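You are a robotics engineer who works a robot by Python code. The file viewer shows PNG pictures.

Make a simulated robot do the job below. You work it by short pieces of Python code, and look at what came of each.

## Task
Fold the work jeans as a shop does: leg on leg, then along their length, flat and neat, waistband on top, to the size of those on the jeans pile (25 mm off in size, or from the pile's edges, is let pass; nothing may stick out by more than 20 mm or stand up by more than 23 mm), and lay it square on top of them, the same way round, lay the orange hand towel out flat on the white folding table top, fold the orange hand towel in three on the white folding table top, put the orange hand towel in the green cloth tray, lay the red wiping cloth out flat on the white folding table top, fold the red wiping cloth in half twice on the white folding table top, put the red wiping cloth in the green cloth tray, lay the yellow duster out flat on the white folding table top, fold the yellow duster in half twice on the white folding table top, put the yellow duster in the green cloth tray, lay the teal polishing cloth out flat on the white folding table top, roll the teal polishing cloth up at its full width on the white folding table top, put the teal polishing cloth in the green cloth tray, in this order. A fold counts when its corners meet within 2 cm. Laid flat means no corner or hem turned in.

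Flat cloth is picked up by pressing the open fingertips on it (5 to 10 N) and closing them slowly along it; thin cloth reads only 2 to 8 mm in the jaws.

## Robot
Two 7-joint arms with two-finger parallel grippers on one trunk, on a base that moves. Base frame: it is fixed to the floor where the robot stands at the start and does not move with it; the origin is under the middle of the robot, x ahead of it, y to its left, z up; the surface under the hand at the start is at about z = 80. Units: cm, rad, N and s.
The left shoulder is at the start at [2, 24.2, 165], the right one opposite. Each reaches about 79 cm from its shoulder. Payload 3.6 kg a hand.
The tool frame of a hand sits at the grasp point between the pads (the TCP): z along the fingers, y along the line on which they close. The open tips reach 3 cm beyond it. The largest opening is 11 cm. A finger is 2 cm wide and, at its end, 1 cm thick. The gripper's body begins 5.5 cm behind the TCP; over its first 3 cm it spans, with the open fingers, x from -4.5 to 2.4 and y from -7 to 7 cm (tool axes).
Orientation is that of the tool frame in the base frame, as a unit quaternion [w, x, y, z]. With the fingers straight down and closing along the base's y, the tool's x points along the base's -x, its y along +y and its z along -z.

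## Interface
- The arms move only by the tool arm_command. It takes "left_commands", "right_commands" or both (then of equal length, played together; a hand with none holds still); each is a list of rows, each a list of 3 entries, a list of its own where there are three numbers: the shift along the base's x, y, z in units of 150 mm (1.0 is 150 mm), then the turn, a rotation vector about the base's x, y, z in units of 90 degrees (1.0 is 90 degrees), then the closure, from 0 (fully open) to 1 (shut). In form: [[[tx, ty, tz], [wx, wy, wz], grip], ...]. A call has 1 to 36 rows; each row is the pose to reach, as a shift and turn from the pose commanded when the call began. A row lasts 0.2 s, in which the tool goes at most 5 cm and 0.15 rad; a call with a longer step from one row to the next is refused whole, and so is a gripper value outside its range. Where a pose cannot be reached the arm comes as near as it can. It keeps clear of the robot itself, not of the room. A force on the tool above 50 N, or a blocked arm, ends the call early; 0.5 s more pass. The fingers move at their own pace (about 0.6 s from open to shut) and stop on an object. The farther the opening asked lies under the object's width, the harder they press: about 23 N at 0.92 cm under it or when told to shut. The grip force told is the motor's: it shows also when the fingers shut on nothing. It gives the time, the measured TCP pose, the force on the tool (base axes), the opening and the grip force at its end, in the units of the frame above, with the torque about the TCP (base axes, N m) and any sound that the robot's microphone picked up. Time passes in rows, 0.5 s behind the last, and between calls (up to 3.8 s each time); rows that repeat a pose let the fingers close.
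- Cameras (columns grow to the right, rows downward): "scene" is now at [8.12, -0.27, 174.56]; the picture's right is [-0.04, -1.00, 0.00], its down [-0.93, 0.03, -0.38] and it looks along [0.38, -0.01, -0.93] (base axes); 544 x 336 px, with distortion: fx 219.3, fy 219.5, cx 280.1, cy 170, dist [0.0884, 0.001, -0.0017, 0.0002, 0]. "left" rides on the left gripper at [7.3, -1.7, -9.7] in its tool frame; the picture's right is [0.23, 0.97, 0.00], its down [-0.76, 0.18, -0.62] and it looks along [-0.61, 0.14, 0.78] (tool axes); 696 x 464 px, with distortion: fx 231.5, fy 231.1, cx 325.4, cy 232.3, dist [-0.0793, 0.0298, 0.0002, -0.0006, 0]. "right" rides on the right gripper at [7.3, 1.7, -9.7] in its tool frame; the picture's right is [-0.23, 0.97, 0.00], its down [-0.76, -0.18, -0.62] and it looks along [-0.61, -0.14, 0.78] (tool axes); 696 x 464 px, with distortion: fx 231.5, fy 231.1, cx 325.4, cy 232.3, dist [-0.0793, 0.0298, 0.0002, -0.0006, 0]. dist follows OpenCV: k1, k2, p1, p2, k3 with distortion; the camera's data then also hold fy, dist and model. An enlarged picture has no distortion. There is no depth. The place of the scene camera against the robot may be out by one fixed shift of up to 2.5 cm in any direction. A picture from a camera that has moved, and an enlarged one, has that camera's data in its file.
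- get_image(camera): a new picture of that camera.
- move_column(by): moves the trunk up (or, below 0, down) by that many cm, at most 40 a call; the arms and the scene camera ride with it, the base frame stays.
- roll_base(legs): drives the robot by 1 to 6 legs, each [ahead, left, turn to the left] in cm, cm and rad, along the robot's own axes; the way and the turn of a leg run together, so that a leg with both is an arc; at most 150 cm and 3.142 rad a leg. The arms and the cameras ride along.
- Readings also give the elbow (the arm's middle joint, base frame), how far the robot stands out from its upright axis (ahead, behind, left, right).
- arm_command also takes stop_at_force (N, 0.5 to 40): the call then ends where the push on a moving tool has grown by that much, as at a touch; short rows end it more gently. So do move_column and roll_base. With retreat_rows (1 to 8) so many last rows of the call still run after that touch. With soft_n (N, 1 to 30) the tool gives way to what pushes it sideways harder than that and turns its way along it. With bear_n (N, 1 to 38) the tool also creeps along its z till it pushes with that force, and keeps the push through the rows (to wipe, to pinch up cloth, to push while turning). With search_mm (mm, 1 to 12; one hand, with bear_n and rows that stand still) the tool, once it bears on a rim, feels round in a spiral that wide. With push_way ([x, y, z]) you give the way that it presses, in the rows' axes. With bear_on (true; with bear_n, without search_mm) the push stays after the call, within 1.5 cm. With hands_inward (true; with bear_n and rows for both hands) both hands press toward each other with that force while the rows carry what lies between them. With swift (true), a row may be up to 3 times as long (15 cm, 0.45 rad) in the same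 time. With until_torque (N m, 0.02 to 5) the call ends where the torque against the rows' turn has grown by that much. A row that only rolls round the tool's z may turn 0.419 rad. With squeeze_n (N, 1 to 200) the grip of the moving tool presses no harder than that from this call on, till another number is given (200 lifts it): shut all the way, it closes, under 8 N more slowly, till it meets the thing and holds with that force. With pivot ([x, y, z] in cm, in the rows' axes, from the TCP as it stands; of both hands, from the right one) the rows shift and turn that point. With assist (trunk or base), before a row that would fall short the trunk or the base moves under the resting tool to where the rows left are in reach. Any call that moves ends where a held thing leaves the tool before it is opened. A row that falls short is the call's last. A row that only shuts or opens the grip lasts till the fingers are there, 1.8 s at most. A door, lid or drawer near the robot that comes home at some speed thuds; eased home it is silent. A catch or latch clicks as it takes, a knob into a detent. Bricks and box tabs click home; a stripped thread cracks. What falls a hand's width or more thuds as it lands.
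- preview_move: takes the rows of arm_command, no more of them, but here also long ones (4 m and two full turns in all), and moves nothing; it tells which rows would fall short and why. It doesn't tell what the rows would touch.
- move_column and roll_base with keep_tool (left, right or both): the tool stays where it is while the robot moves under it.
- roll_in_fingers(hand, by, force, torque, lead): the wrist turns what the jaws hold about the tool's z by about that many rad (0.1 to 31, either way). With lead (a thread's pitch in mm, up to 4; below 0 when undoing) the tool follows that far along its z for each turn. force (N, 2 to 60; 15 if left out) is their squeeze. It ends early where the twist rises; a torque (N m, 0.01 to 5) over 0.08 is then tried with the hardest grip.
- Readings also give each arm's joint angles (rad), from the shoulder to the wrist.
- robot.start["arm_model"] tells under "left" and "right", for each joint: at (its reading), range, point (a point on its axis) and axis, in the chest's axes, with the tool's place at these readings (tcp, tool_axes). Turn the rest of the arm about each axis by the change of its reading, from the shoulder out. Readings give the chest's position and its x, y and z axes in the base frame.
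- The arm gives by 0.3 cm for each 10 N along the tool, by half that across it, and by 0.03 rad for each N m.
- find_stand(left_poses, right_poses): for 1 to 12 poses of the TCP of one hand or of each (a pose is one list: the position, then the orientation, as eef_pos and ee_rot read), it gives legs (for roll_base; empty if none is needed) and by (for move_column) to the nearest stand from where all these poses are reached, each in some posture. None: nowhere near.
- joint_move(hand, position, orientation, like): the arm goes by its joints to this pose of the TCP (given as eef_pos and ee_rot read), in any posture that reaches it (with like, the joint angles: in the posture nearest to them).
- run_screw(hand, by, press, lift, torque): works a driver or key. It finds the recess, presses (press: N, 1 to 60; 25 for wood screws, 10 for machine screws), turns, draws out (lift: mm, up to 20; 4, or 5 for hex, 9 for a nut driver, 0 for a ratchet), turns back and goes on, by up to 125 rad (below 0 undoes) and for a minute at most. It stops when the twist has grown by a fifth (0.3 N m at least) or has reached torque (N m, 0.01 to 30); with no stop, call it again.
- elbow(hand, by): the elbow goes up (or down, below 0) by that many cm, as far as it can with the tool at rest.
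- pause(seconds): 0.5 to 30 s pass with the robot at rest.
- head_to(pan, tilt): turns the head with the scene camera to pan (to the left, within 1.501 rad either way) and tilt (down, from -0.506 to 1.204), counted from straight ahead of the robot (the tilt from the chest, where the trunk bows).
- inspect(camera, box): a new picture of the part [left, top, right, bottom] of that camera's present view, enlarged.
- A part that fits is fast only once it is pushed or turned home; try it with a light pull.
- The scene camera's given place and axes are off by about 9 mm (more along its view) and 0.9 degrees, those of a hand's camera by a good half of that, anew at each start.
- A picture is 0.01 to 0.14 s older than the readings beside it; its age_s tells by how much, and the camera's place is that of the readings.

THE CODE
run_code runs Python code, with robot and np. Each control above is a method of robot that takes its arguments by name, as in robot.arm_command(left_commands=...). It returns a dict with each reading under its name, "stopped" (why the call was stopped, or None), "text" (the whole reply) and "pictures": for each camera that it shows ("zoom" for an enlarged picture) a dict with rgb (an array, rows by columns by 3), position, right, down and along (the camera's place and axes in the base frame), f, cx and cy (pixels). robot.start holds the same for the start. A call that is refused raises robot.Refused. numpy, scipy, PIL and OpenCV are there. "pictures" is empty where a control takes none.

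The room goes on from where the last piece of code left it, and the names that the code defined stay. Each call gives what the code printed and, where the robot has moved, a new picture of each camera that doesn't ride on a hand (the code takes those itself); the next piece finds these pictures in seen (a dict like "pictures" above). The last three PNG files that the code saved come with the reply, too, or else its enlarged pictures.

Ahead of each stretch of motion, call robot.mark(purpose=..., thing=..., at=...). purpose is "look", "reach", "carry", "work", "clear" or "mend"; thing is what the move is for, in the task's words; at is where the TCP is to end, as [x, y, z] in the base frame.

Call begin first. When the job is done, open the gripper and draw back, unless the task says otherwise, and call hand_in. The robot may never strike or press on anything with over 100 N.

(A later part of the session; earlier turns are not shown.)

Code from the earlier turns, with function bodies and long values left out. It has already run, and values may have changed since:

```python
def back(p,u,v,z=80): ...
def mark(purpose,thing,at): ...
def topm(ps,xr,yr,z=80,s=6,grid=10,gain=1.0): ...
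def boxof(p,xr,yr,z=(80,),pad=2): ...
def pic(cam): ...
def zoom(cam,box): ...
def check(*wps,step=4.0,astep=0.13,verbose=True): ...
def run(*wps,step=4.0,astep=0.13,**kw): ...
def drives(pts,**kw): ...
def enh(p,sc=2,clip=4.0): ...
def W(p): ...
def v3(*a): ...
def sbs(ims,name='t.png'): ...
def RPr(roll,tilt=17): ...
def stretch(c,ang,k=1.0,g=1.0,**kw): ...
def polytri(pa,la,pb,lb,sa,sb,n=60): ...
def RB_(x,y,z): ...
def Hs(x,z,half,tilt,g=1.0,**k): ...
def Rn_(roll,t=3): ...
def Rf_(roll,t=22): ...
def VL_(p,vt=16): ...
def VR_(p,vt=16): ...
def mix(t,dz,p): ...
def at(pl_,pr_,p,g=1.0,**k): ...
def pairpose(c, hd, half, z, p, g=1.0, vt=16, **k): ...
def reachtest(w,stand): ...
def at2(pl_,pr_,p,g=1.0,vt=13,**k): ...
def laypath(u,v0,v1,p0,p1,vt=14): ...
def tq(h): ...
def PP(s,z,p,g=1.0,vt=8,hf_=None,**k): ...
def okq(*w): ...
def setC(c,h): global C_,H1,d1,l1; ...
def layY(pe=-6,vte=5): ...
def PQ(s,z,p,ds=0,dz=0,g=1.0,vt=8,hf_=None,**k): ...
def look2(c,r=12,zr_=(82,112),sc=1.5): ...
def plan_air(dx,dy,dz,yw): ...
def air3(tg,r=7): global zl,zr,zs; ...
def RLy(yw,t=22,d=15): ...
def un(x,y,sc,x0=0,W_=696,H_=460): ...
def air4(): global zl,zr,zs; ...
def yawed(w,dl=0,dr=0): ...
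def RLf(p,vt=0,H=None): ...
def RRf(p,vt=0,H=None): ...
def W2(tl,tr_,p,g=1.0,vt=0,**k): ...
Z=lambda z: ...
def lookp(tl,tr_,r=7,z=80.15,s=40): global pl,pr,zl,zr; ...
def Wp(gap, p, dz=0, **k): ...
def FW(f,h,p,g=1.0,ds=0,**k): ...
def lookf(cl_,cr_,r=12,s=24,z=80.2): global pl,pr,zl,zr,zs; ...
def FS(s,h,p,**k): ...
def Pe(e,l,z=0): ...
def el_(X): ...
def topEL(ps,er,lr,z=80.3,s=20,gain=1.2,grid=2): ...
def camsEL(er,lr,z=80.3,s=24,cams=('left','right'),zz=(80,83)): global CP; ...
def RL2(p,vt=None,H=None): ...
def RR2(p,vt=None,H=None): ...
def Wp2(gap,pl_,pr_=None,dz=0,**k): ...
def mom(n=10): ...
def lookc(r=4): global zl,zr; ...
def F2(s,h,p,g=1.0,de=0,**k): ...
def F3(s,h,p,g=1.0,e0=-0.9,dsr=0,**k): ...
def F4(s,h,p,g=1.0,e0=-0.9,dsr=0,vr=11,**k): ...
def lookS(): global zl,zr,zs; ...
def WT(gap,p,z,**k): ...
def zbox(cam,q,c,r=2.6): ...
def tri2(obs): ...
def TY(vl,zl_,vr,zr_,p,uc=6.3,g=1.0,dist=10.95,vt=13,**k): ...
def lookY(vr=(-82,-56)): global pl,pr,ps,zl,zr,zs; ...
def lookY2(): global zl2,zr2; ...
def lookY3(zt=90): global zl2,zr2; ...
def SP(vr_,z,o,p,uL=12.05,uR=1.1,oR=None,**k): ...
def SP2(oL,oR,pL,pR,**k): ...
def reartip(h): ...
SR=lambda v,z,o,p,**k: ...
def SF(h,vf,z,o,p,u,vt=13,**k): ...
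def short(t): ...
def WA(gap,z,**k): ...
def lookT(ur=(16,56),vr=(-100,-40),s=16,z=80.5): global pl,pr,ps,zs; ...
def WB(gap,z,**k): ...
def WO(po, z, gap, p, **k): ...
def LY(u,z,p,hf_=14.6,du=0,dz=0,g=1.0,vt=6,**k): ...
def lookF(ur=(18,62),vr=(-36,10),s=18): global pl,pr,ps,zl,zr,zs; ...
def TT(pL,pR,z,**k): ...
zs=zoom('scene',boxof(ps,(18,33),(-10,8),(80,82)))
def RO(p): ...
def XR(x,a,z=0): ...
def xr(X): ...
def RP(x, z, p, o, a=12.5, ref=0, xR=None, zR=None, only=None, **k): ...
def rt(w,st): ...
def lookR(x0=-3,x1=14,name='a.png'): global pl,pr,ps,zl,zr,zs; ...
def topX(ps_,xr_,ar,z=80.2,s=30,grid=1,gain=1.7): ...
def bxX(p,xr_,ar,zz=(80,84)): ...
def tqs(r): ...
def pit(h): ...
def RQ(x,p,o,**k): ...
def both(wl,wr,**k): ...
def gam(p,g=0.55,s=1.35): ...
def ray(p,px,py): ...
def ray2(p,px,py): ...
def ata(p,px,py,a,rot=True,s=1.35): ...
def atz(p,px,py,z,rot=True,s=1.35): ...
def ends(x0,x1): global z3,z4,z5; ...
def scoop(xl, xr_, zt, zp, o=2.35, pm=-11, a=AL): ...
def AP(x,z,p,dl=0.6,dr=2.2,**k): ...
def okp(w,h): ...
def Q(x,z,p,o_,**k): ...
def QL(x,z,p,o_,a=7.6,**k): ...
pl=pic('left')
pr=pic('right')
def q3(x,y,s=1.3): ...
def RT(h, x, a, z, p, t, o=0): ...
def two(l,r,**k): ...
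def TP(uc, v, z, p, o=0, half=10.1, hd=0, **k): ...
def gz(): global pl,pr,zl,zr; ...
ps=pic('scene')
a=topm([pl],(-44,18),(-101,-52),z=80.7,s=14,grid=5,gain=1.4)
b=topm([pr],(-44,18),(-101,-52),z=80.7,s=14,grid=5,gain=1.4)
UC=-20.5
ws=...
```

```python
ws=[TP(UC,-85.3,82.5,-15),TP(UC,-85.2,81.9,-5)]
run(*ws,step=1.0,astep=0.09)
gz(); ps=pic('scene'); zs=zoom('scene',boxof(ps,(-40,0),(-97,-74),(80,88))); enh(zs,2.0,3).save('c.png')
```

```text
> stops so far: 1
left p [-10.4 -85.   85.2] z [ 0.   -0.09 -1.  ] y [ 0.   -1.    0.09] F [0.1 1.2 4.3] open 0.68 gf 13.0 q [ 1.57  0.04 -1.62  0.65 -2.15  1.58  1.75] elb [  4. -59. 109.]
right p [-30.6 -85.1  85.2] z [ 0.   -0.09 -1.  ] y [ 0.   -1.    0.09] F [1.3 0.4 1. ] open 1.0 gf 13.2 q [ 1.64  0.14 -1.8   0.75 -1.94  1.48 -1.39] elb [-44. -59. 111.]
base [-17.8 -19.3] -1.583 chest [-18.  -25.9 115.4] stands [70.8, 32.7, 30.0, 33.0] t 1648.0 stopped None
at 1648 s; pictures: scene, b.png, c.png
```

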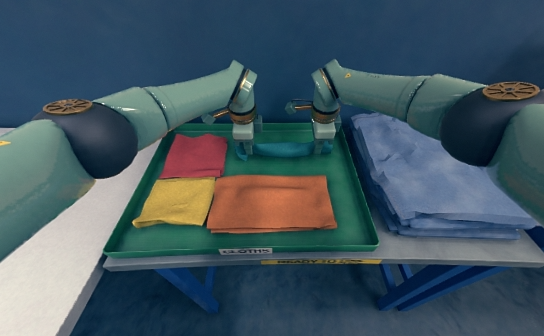

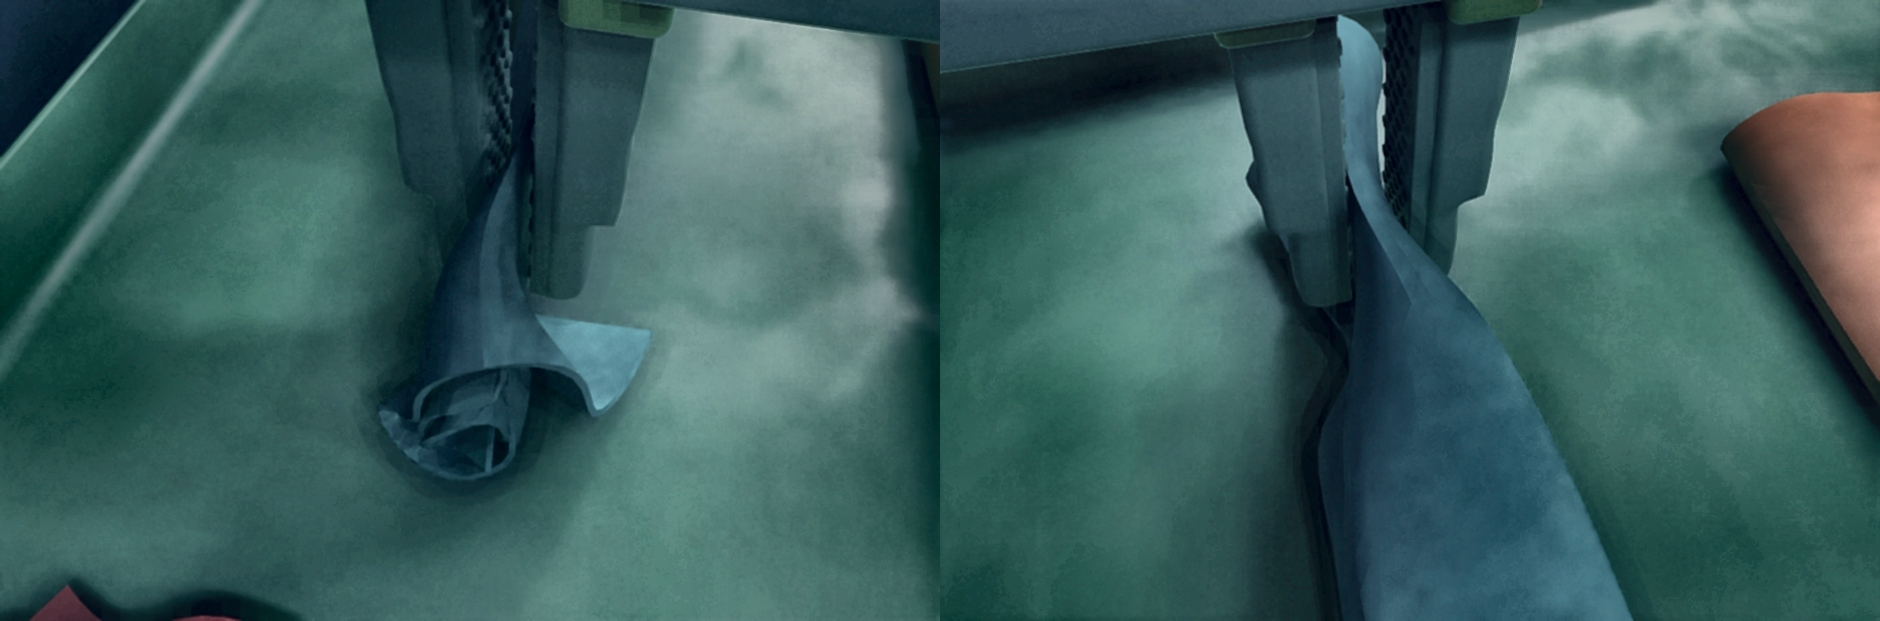

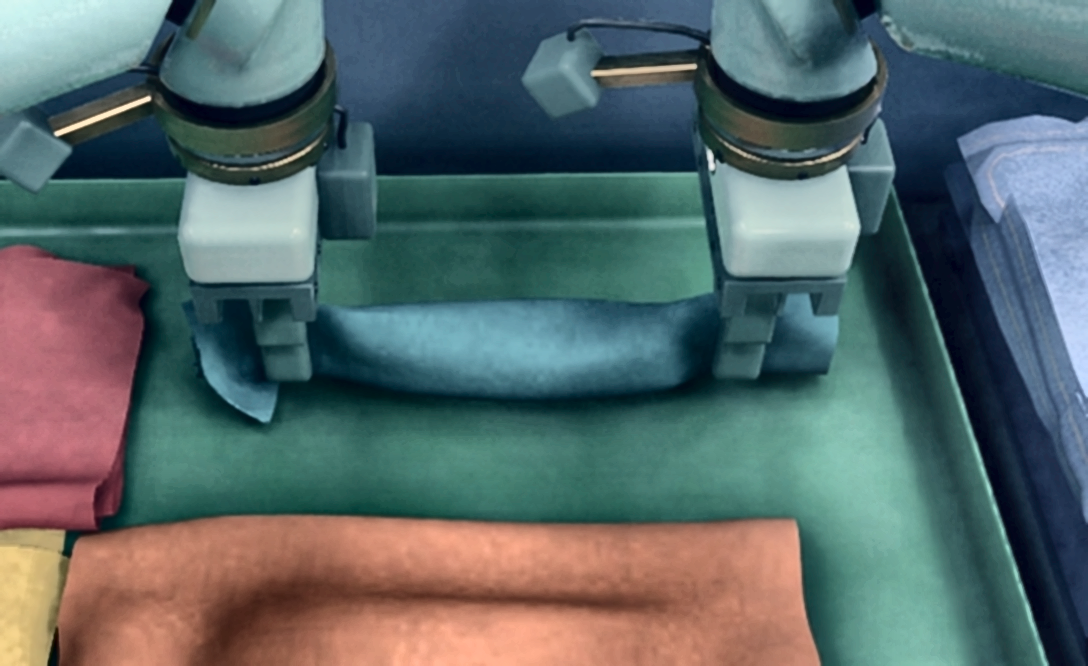

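```python
mark('clear','teal polishing cloth',v3(UC,-80,100))
w1=TP(UC,-85.2,82.1,-5,o=3.2,n=4)
w2=TP(UC,-85.2,82.3,-6,o=7.6,n=4)
w3=TP(UC,-84.6,88.0,-10,o=8.0)
w4=TP(UC,-80,97.0,-18,o=8.0,half=11.5)
run(w1,w2,w3,w4,step=2.5,squeeze_n=200)
ps=pic('scene'); pl=pic('left'); pr=pic('right')
zs=zoom('scene',boxof(ps,(-40,0),(-97,-74),(80,85))); enh(zs,2.0,3).save('c.png')
zl=zoom('left',boxof(pl,(-14,-2),(-92,-78),(80,85))); zr=zoom('right',boxof(pr,(-39,-26),(-92,-78),(80,85)))
sbs([enh(zl,1.35,3).rotate(180),enh(zr,1.35,3).rotate(180)],'b.png')
```

```text
> stops so far: 1
left p [ -8.9 -79.   99.8] z [ 0.   -0.31 -0.95] y [ 0.01 -0.95  0.31] F [ 0.6 -0.3 -0.7] open 7.98 gf 0.0 q [ 1.84  0.41 -1.61  1.52 -2.3   1.73  2.18] elb [ 16. -58. 118.]
right p [-32.1 -78.9  99.8] z [-0.   -0.31 -0.95] y [-0.   -0.95  0.31] F [-0.4  0.8 -0.3] open 8.02 gf 0.1 q [ 1.97  0.5  -1.8   1.58 -2.11  1.54 -0.94] elb [-55. -56. 121.]
base [-17.8 -19.3] -1.583 chest [-18.  -26.  115.4] stands [65.4, 32.7, 40.4, 43.9] t 1651.7 stopped None
at 1652 s; pictures: scene, c.png, b.png
```

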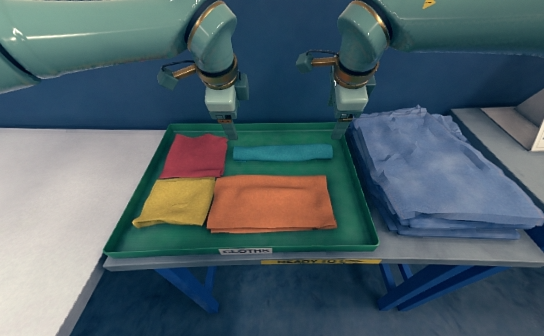

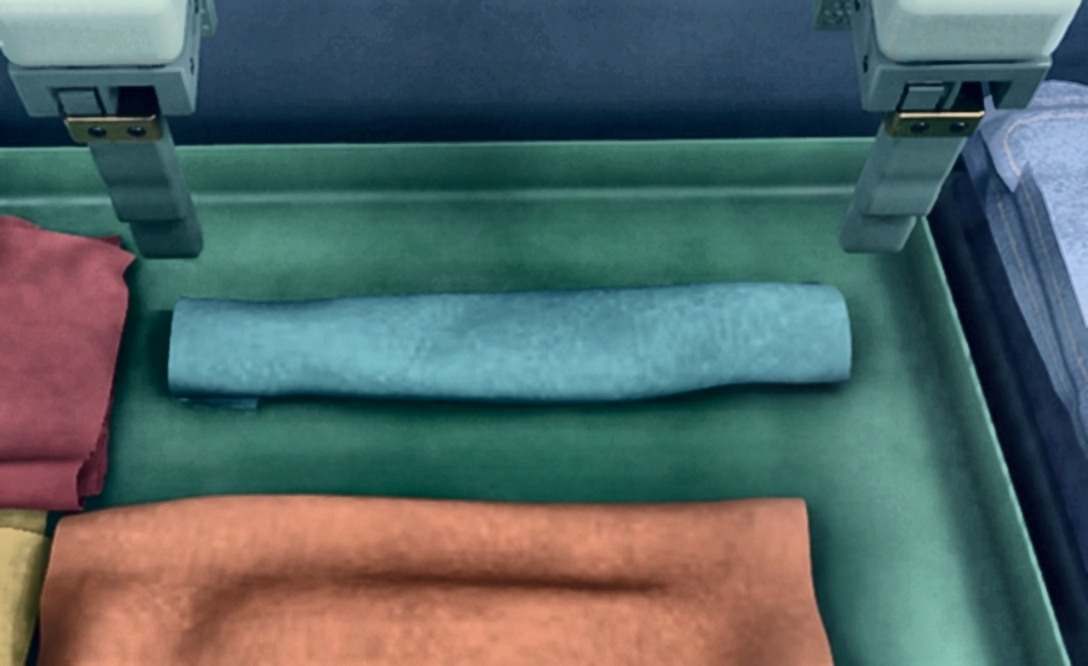

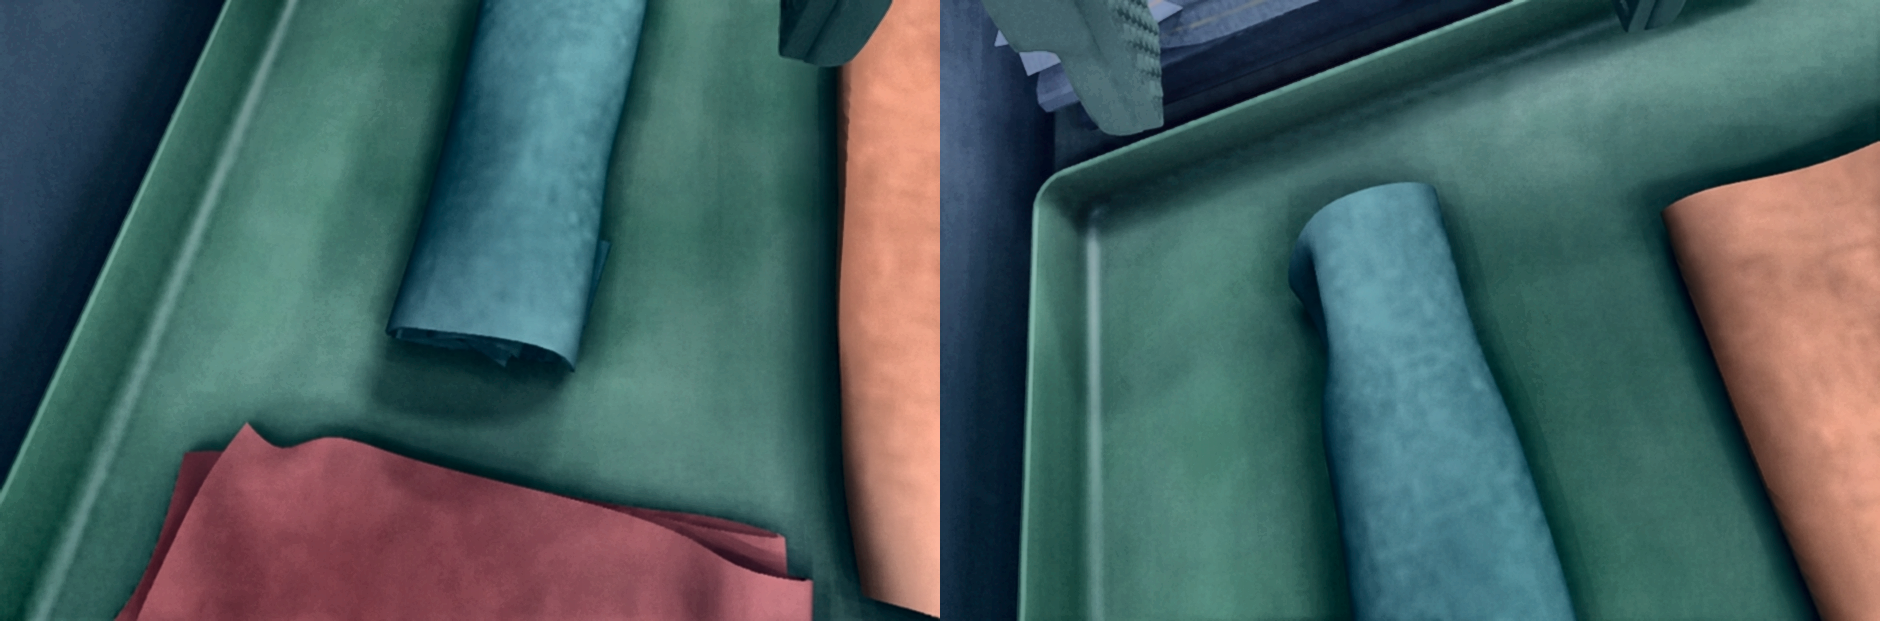

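```python
zj=zoom('scene',boxof(ps,(-74,-38),(-100,-53),(80,92))); enh(zj,2.0,3).save('a.png')
zc=zoom('scene',boxof(ps,(-5,19),(-97,-57),(80,84))); zo=zoom('scene',boxof(ps,(-36,3),(-80,-56),(80,84)))
enh(zc,2.0,3).save('b.png'); enh(zo,2.0,3).save('c.png')
```

```text
at 1652 s; pictures: a.png, b.png, c.png
```

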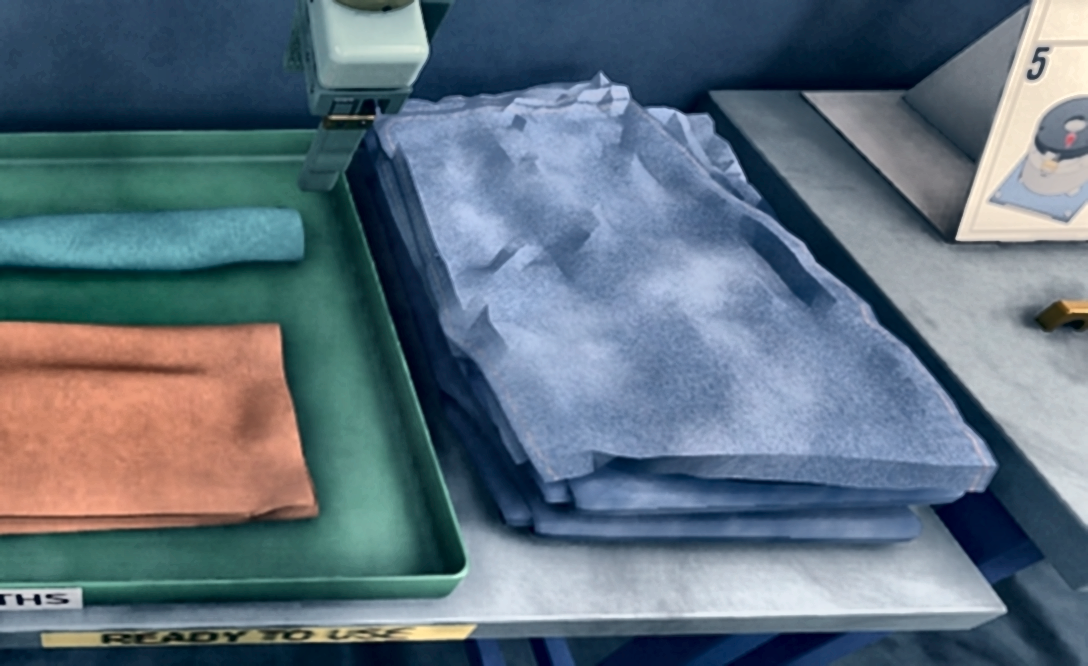

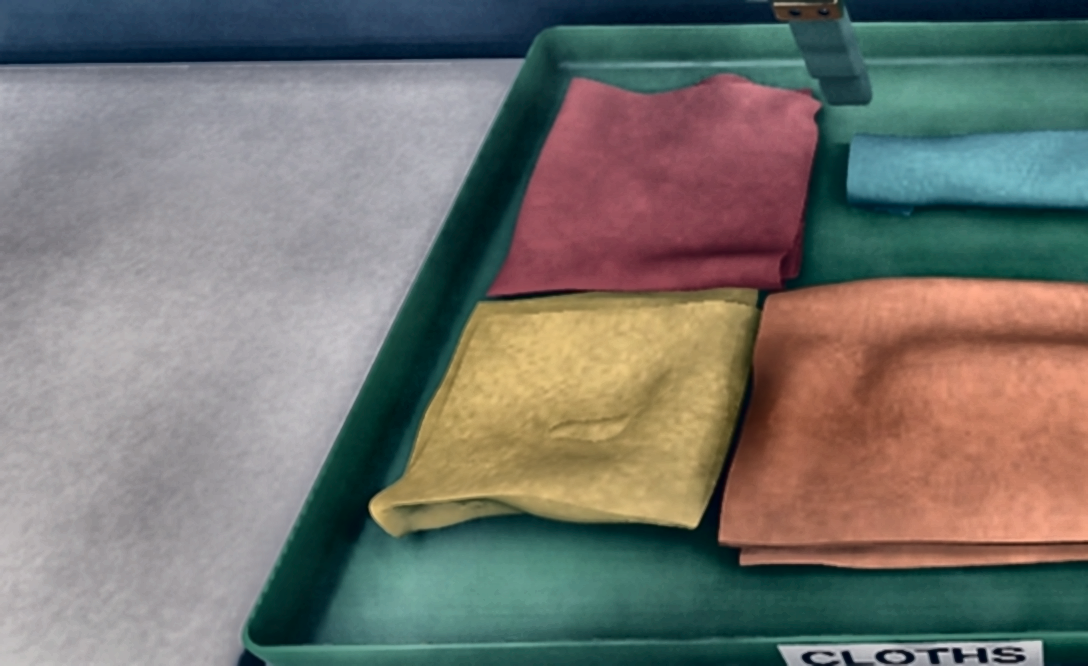

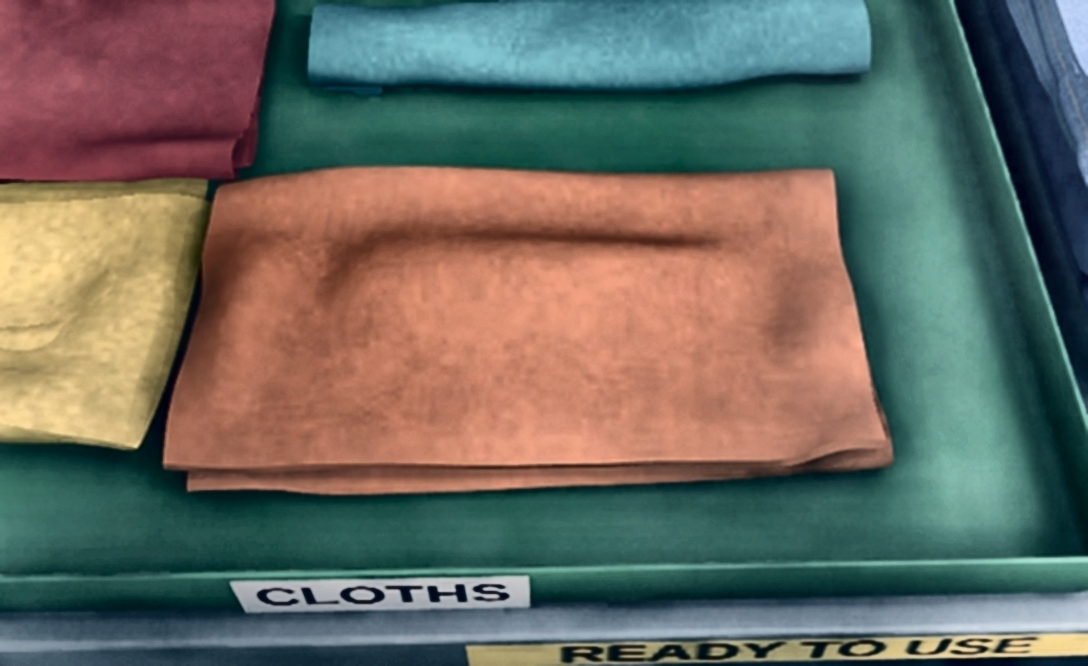

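```python
enh(pr,2.2,2).rotate(180).save('a.png')
zr2=zoom('right',boxof(pr,(-58,-40),(-99,-56),(80,94))); enh(zr2,2.2,3).rotate(180).save('b.png')
zj2=zoom('scene',boxof(ps,(-70,-38),(-100,-78),(86,94))); enh(zj2,2.2,3).save('c.png')
print(pr['position'],ps['position'])
```

```text
[-24.22976151 -77.24343607 110.25439304] [-16.82851847 -37.06411747 128.339998  ]
at 1652 s; pictures: a.png, b.png, c.png
```

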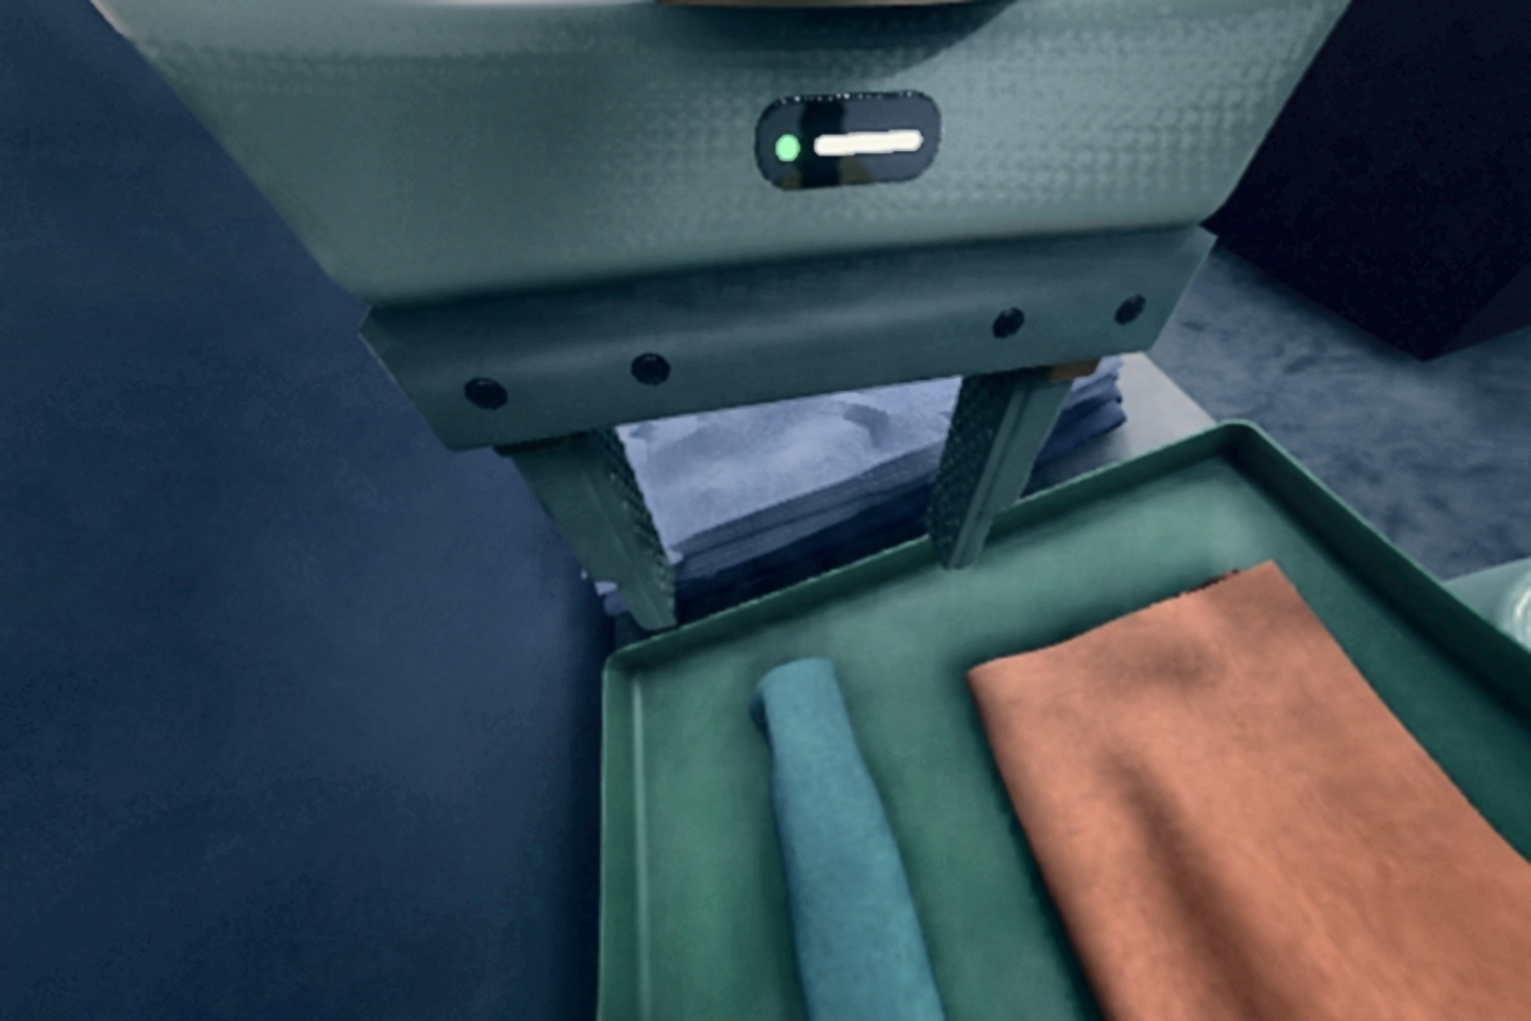

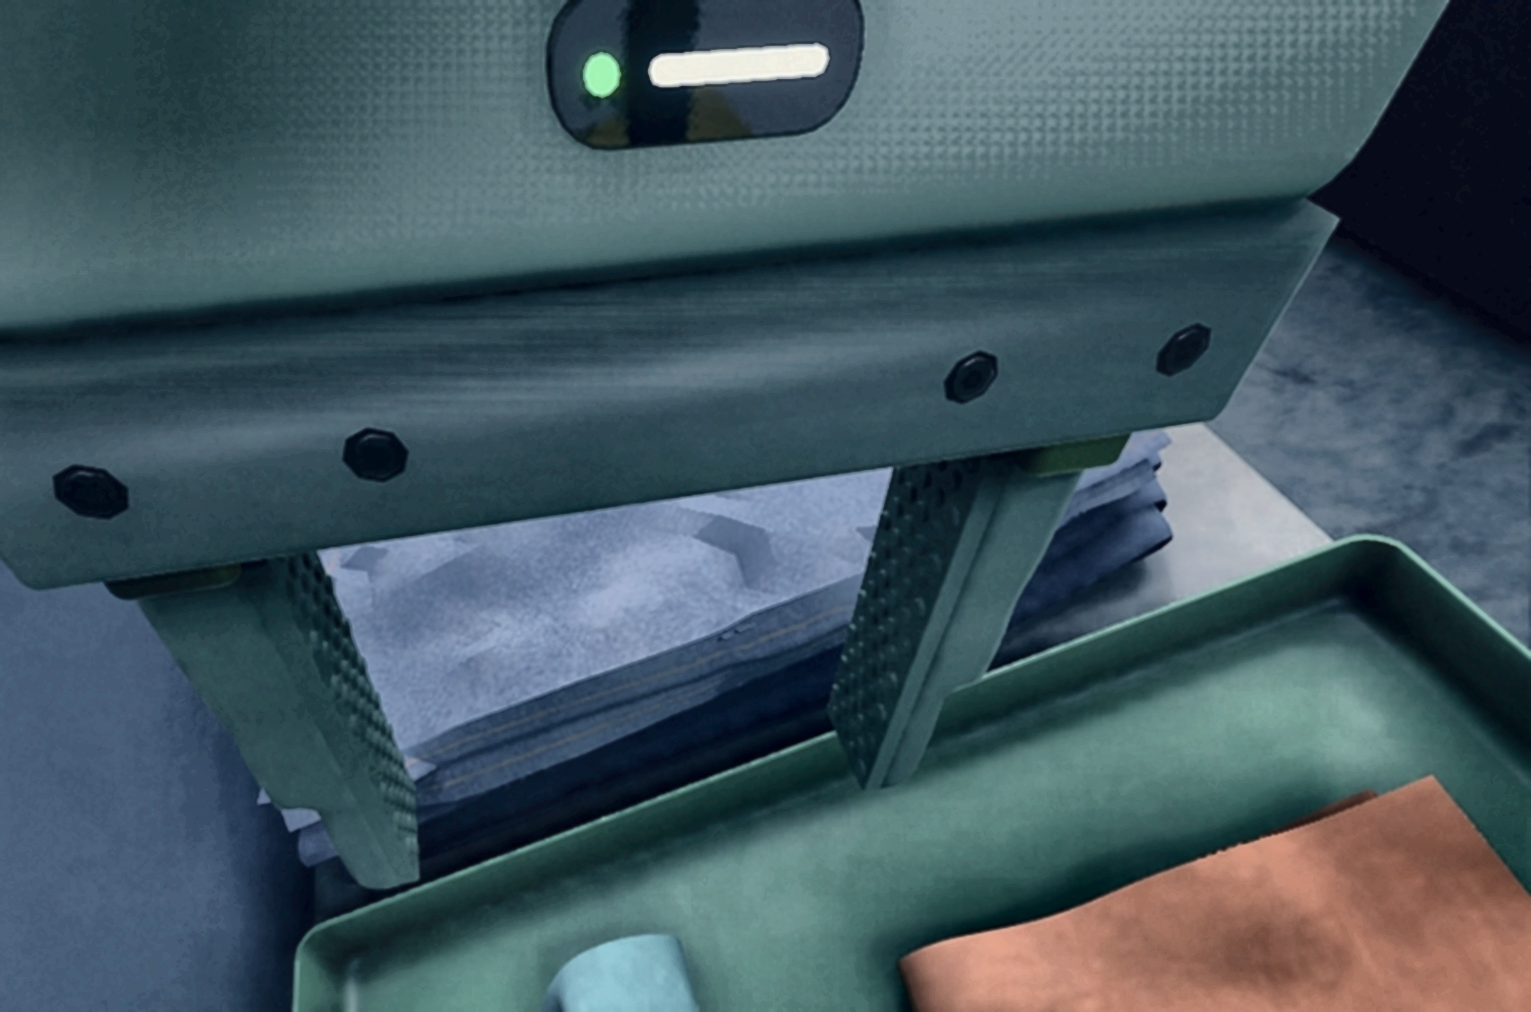

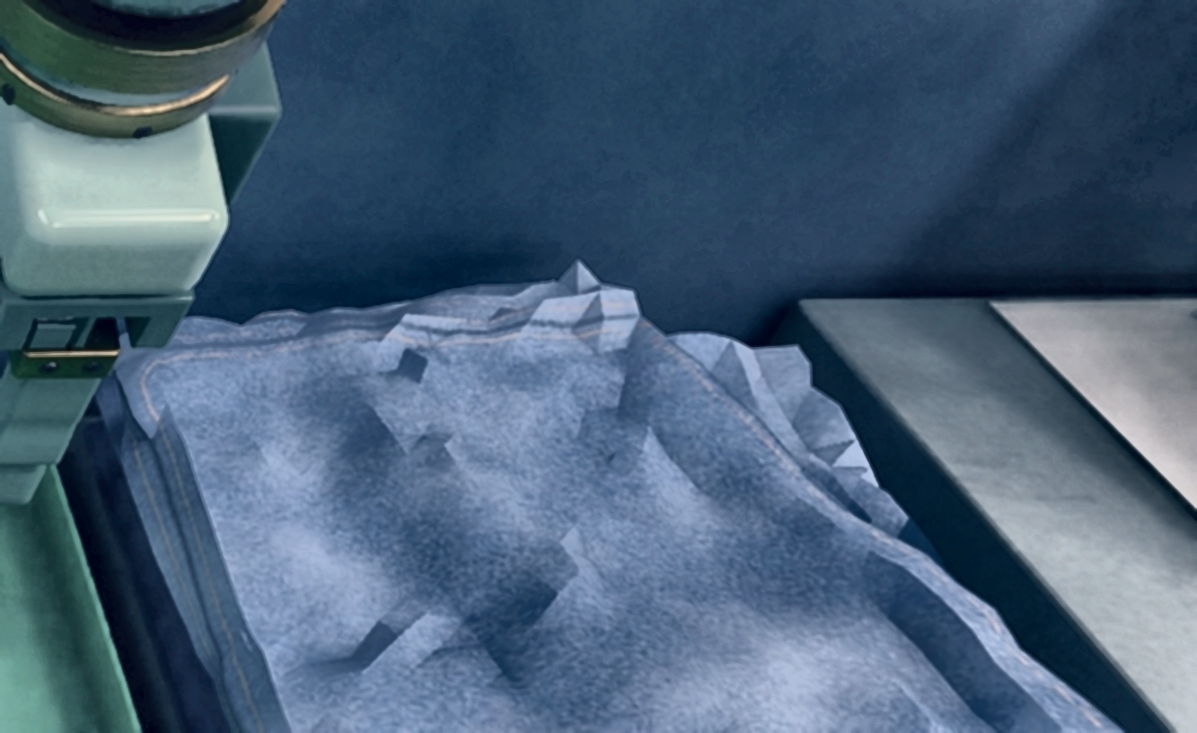

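```python
def bk(p,x,y,s,zs_): return [tuple(float(round(t,1)) for t in back(p,x/s,y/s,z)[:2]) for z in zs_]
for nm,(x,y) in (('lower far',(803,348)),('lower side',(878,485)),('lower side2',(905,520)),('waist corner',(638,295)),('peak',(578,260)),('waist left',(120,365)),('side',(995,610)),('side2',(1120,725))):
    print(nm,bk(zj2,x,y,2.2,(86,88,90,92)))
for nm,(x,y) in (('pile near right',(918,532)),('pile near left',(505,520)),('pile2 near right',(962,495)),('top near right',(997,468)),('top near left',(545,480))):
    print(nm,bk(zj,x,y,2.0,(80.5,83,85,87,89)))
topm([ps,zj],(-78,-36),(-102,-52),z=88,s=16,grid=5,gain=1.3).save('c.png')
```

```text
lower far [(-70.8, -95.1), (-68.2, -92.4), (-65.7, -89.6), (-63.1, -86.9)]
lower side [(-69.1, -86.1), (-66.7, -83.8), (-64.2, -81.5), (-61.7, -79.2)]
lower side2 [(-69.1, -84.1), (-66.6, -81.9), (-64.1, -79.6), (-61.7, -77.4)]
waist corner [(-65.4, -99.1), (-63.1, -96.2), (-60.8, -93.3), (-58.5, -90.3)]
peak [(-63.9, -101.9), (-61.6, -98.8), (-59.4, -95.8), (-57.2, -92.7)]
waist left [(-41.1, -94.4), (-39.9, -91.6), (-38.8, -88.9), (-37.7, -86.2)]
side [(-69.7, -79.1), (-67.2, -77.2), (-64.7, -75.2), (-62.2, -73.2)]
side2 [(-70.7, -73.5), (-68.1, -71.8), (-65.6, -70.1), (-63.1, -68.3)]
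pile near right [(-68.5, -58.8), (-65.8, -57.6), (-63.6, -56.7), (-61.5, -55.8), (-59.3, -54.9)]
pile near left [(-42.6, -60.1), (-41.3, -58.9), (-40.2, -57.9), (-39.1, -57.0), (-38.0, -56.0)]
pile2 near right [(-73.1, -61.3), (-70.2, -60.0), (-67.8, -59.0), (-65.5, -58.0), (-63.1, -57.0)]
top near right [(-76.9, -63.2), (-73.8, -61.8), (-71.3, -60.7), (-68.8, -59.6), (-66.2, -58.5)]
top near left [(-46.2, -62.9), (-44.7, -61.5), (-43.5, -60.4), (-42.2, -59.4), (-41.0, -58.3)]
at 1652 s; pictures: c.png
```

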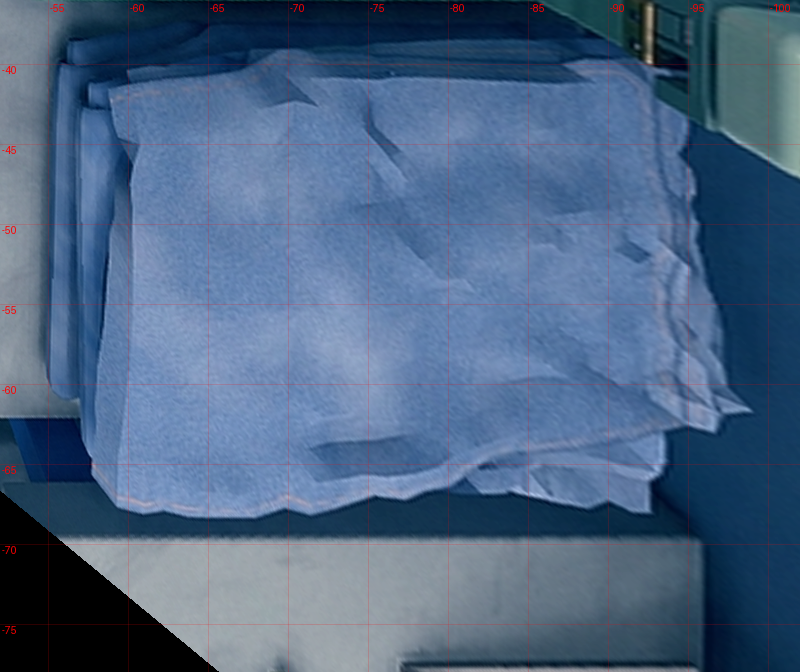

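```python
mark('clear','green cloth tray',v3(-18,-66,110))
w=TP(-18,-66,107,-28,o=11,half=15)
for h in('left','right'): print(w[h][2])
run(w,step=3.5)
ps=pic('scene'); zs=zoom('scene',boxof(ps,(-72,19),(-99,-55),(80,88))); enh(zs,2.2,2).save('c.png')
```

```text
0.0
0.0
  > stops so far: 1
left p [ -3.1 -64.6 109.6] z [-0.01 -0.47 -0.88] y [-0.01 -0.88  0.47] F [-0.1  0.6  0.3] open 11.0 gf 0.0 q [ 2.08  0.77 -1.5   2.26 -2.34  1.96  2.41] elb [ 25. -51. 123.]
right p [-32.9 -64.8 109.6] z [ 0.   -0.46 -0.89] y [-0.   -0.89  0.46] F [ 0.7  0.4 -0.1] open 11.02 gf 0.1 q [ 2.26  0.74 -1.7   2.22 -2.17  1.76 -0.63] elb [-61. -50. 127.]
base [-17.8 -19.3] -1.583 chest [-18.  -25.9 115.4] stands [52.6, 32.7, 50.2, 49.4] t 1653.4 stopped None
at 1653 s; pictures: scene, c.png
```

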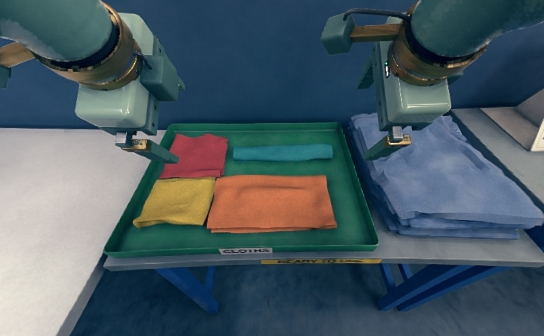

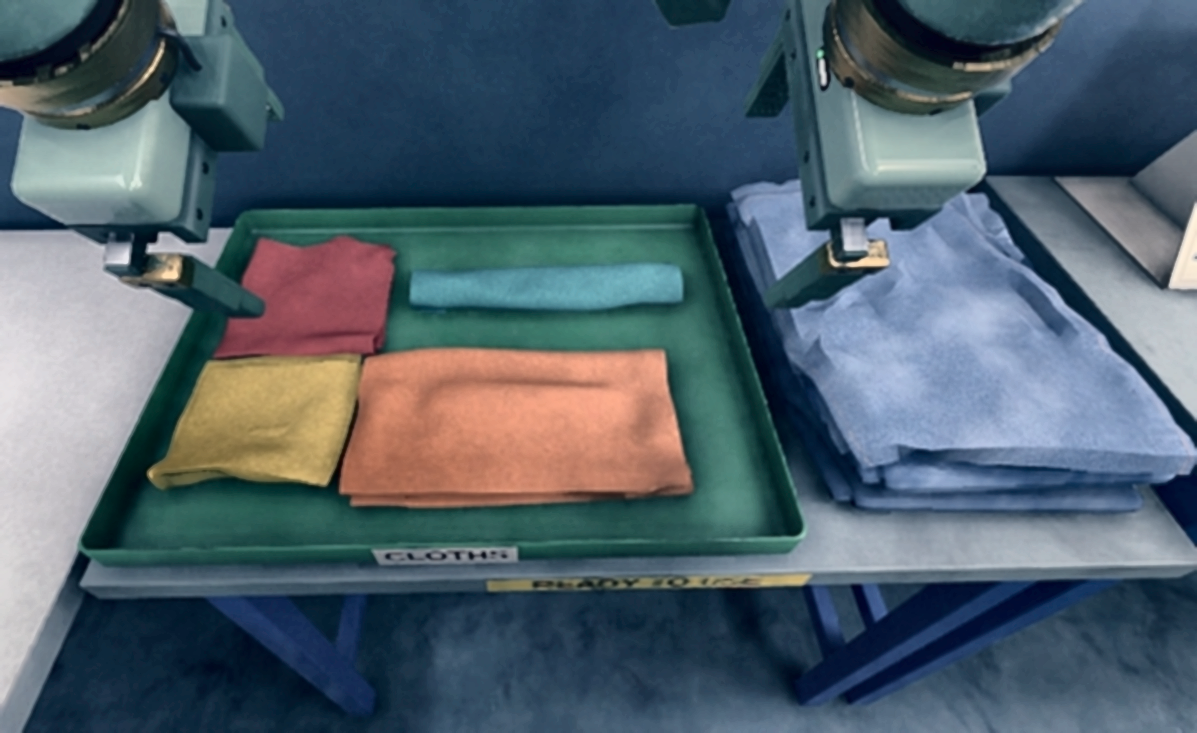

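Request:
hand_in()

```text
Handed in.
```

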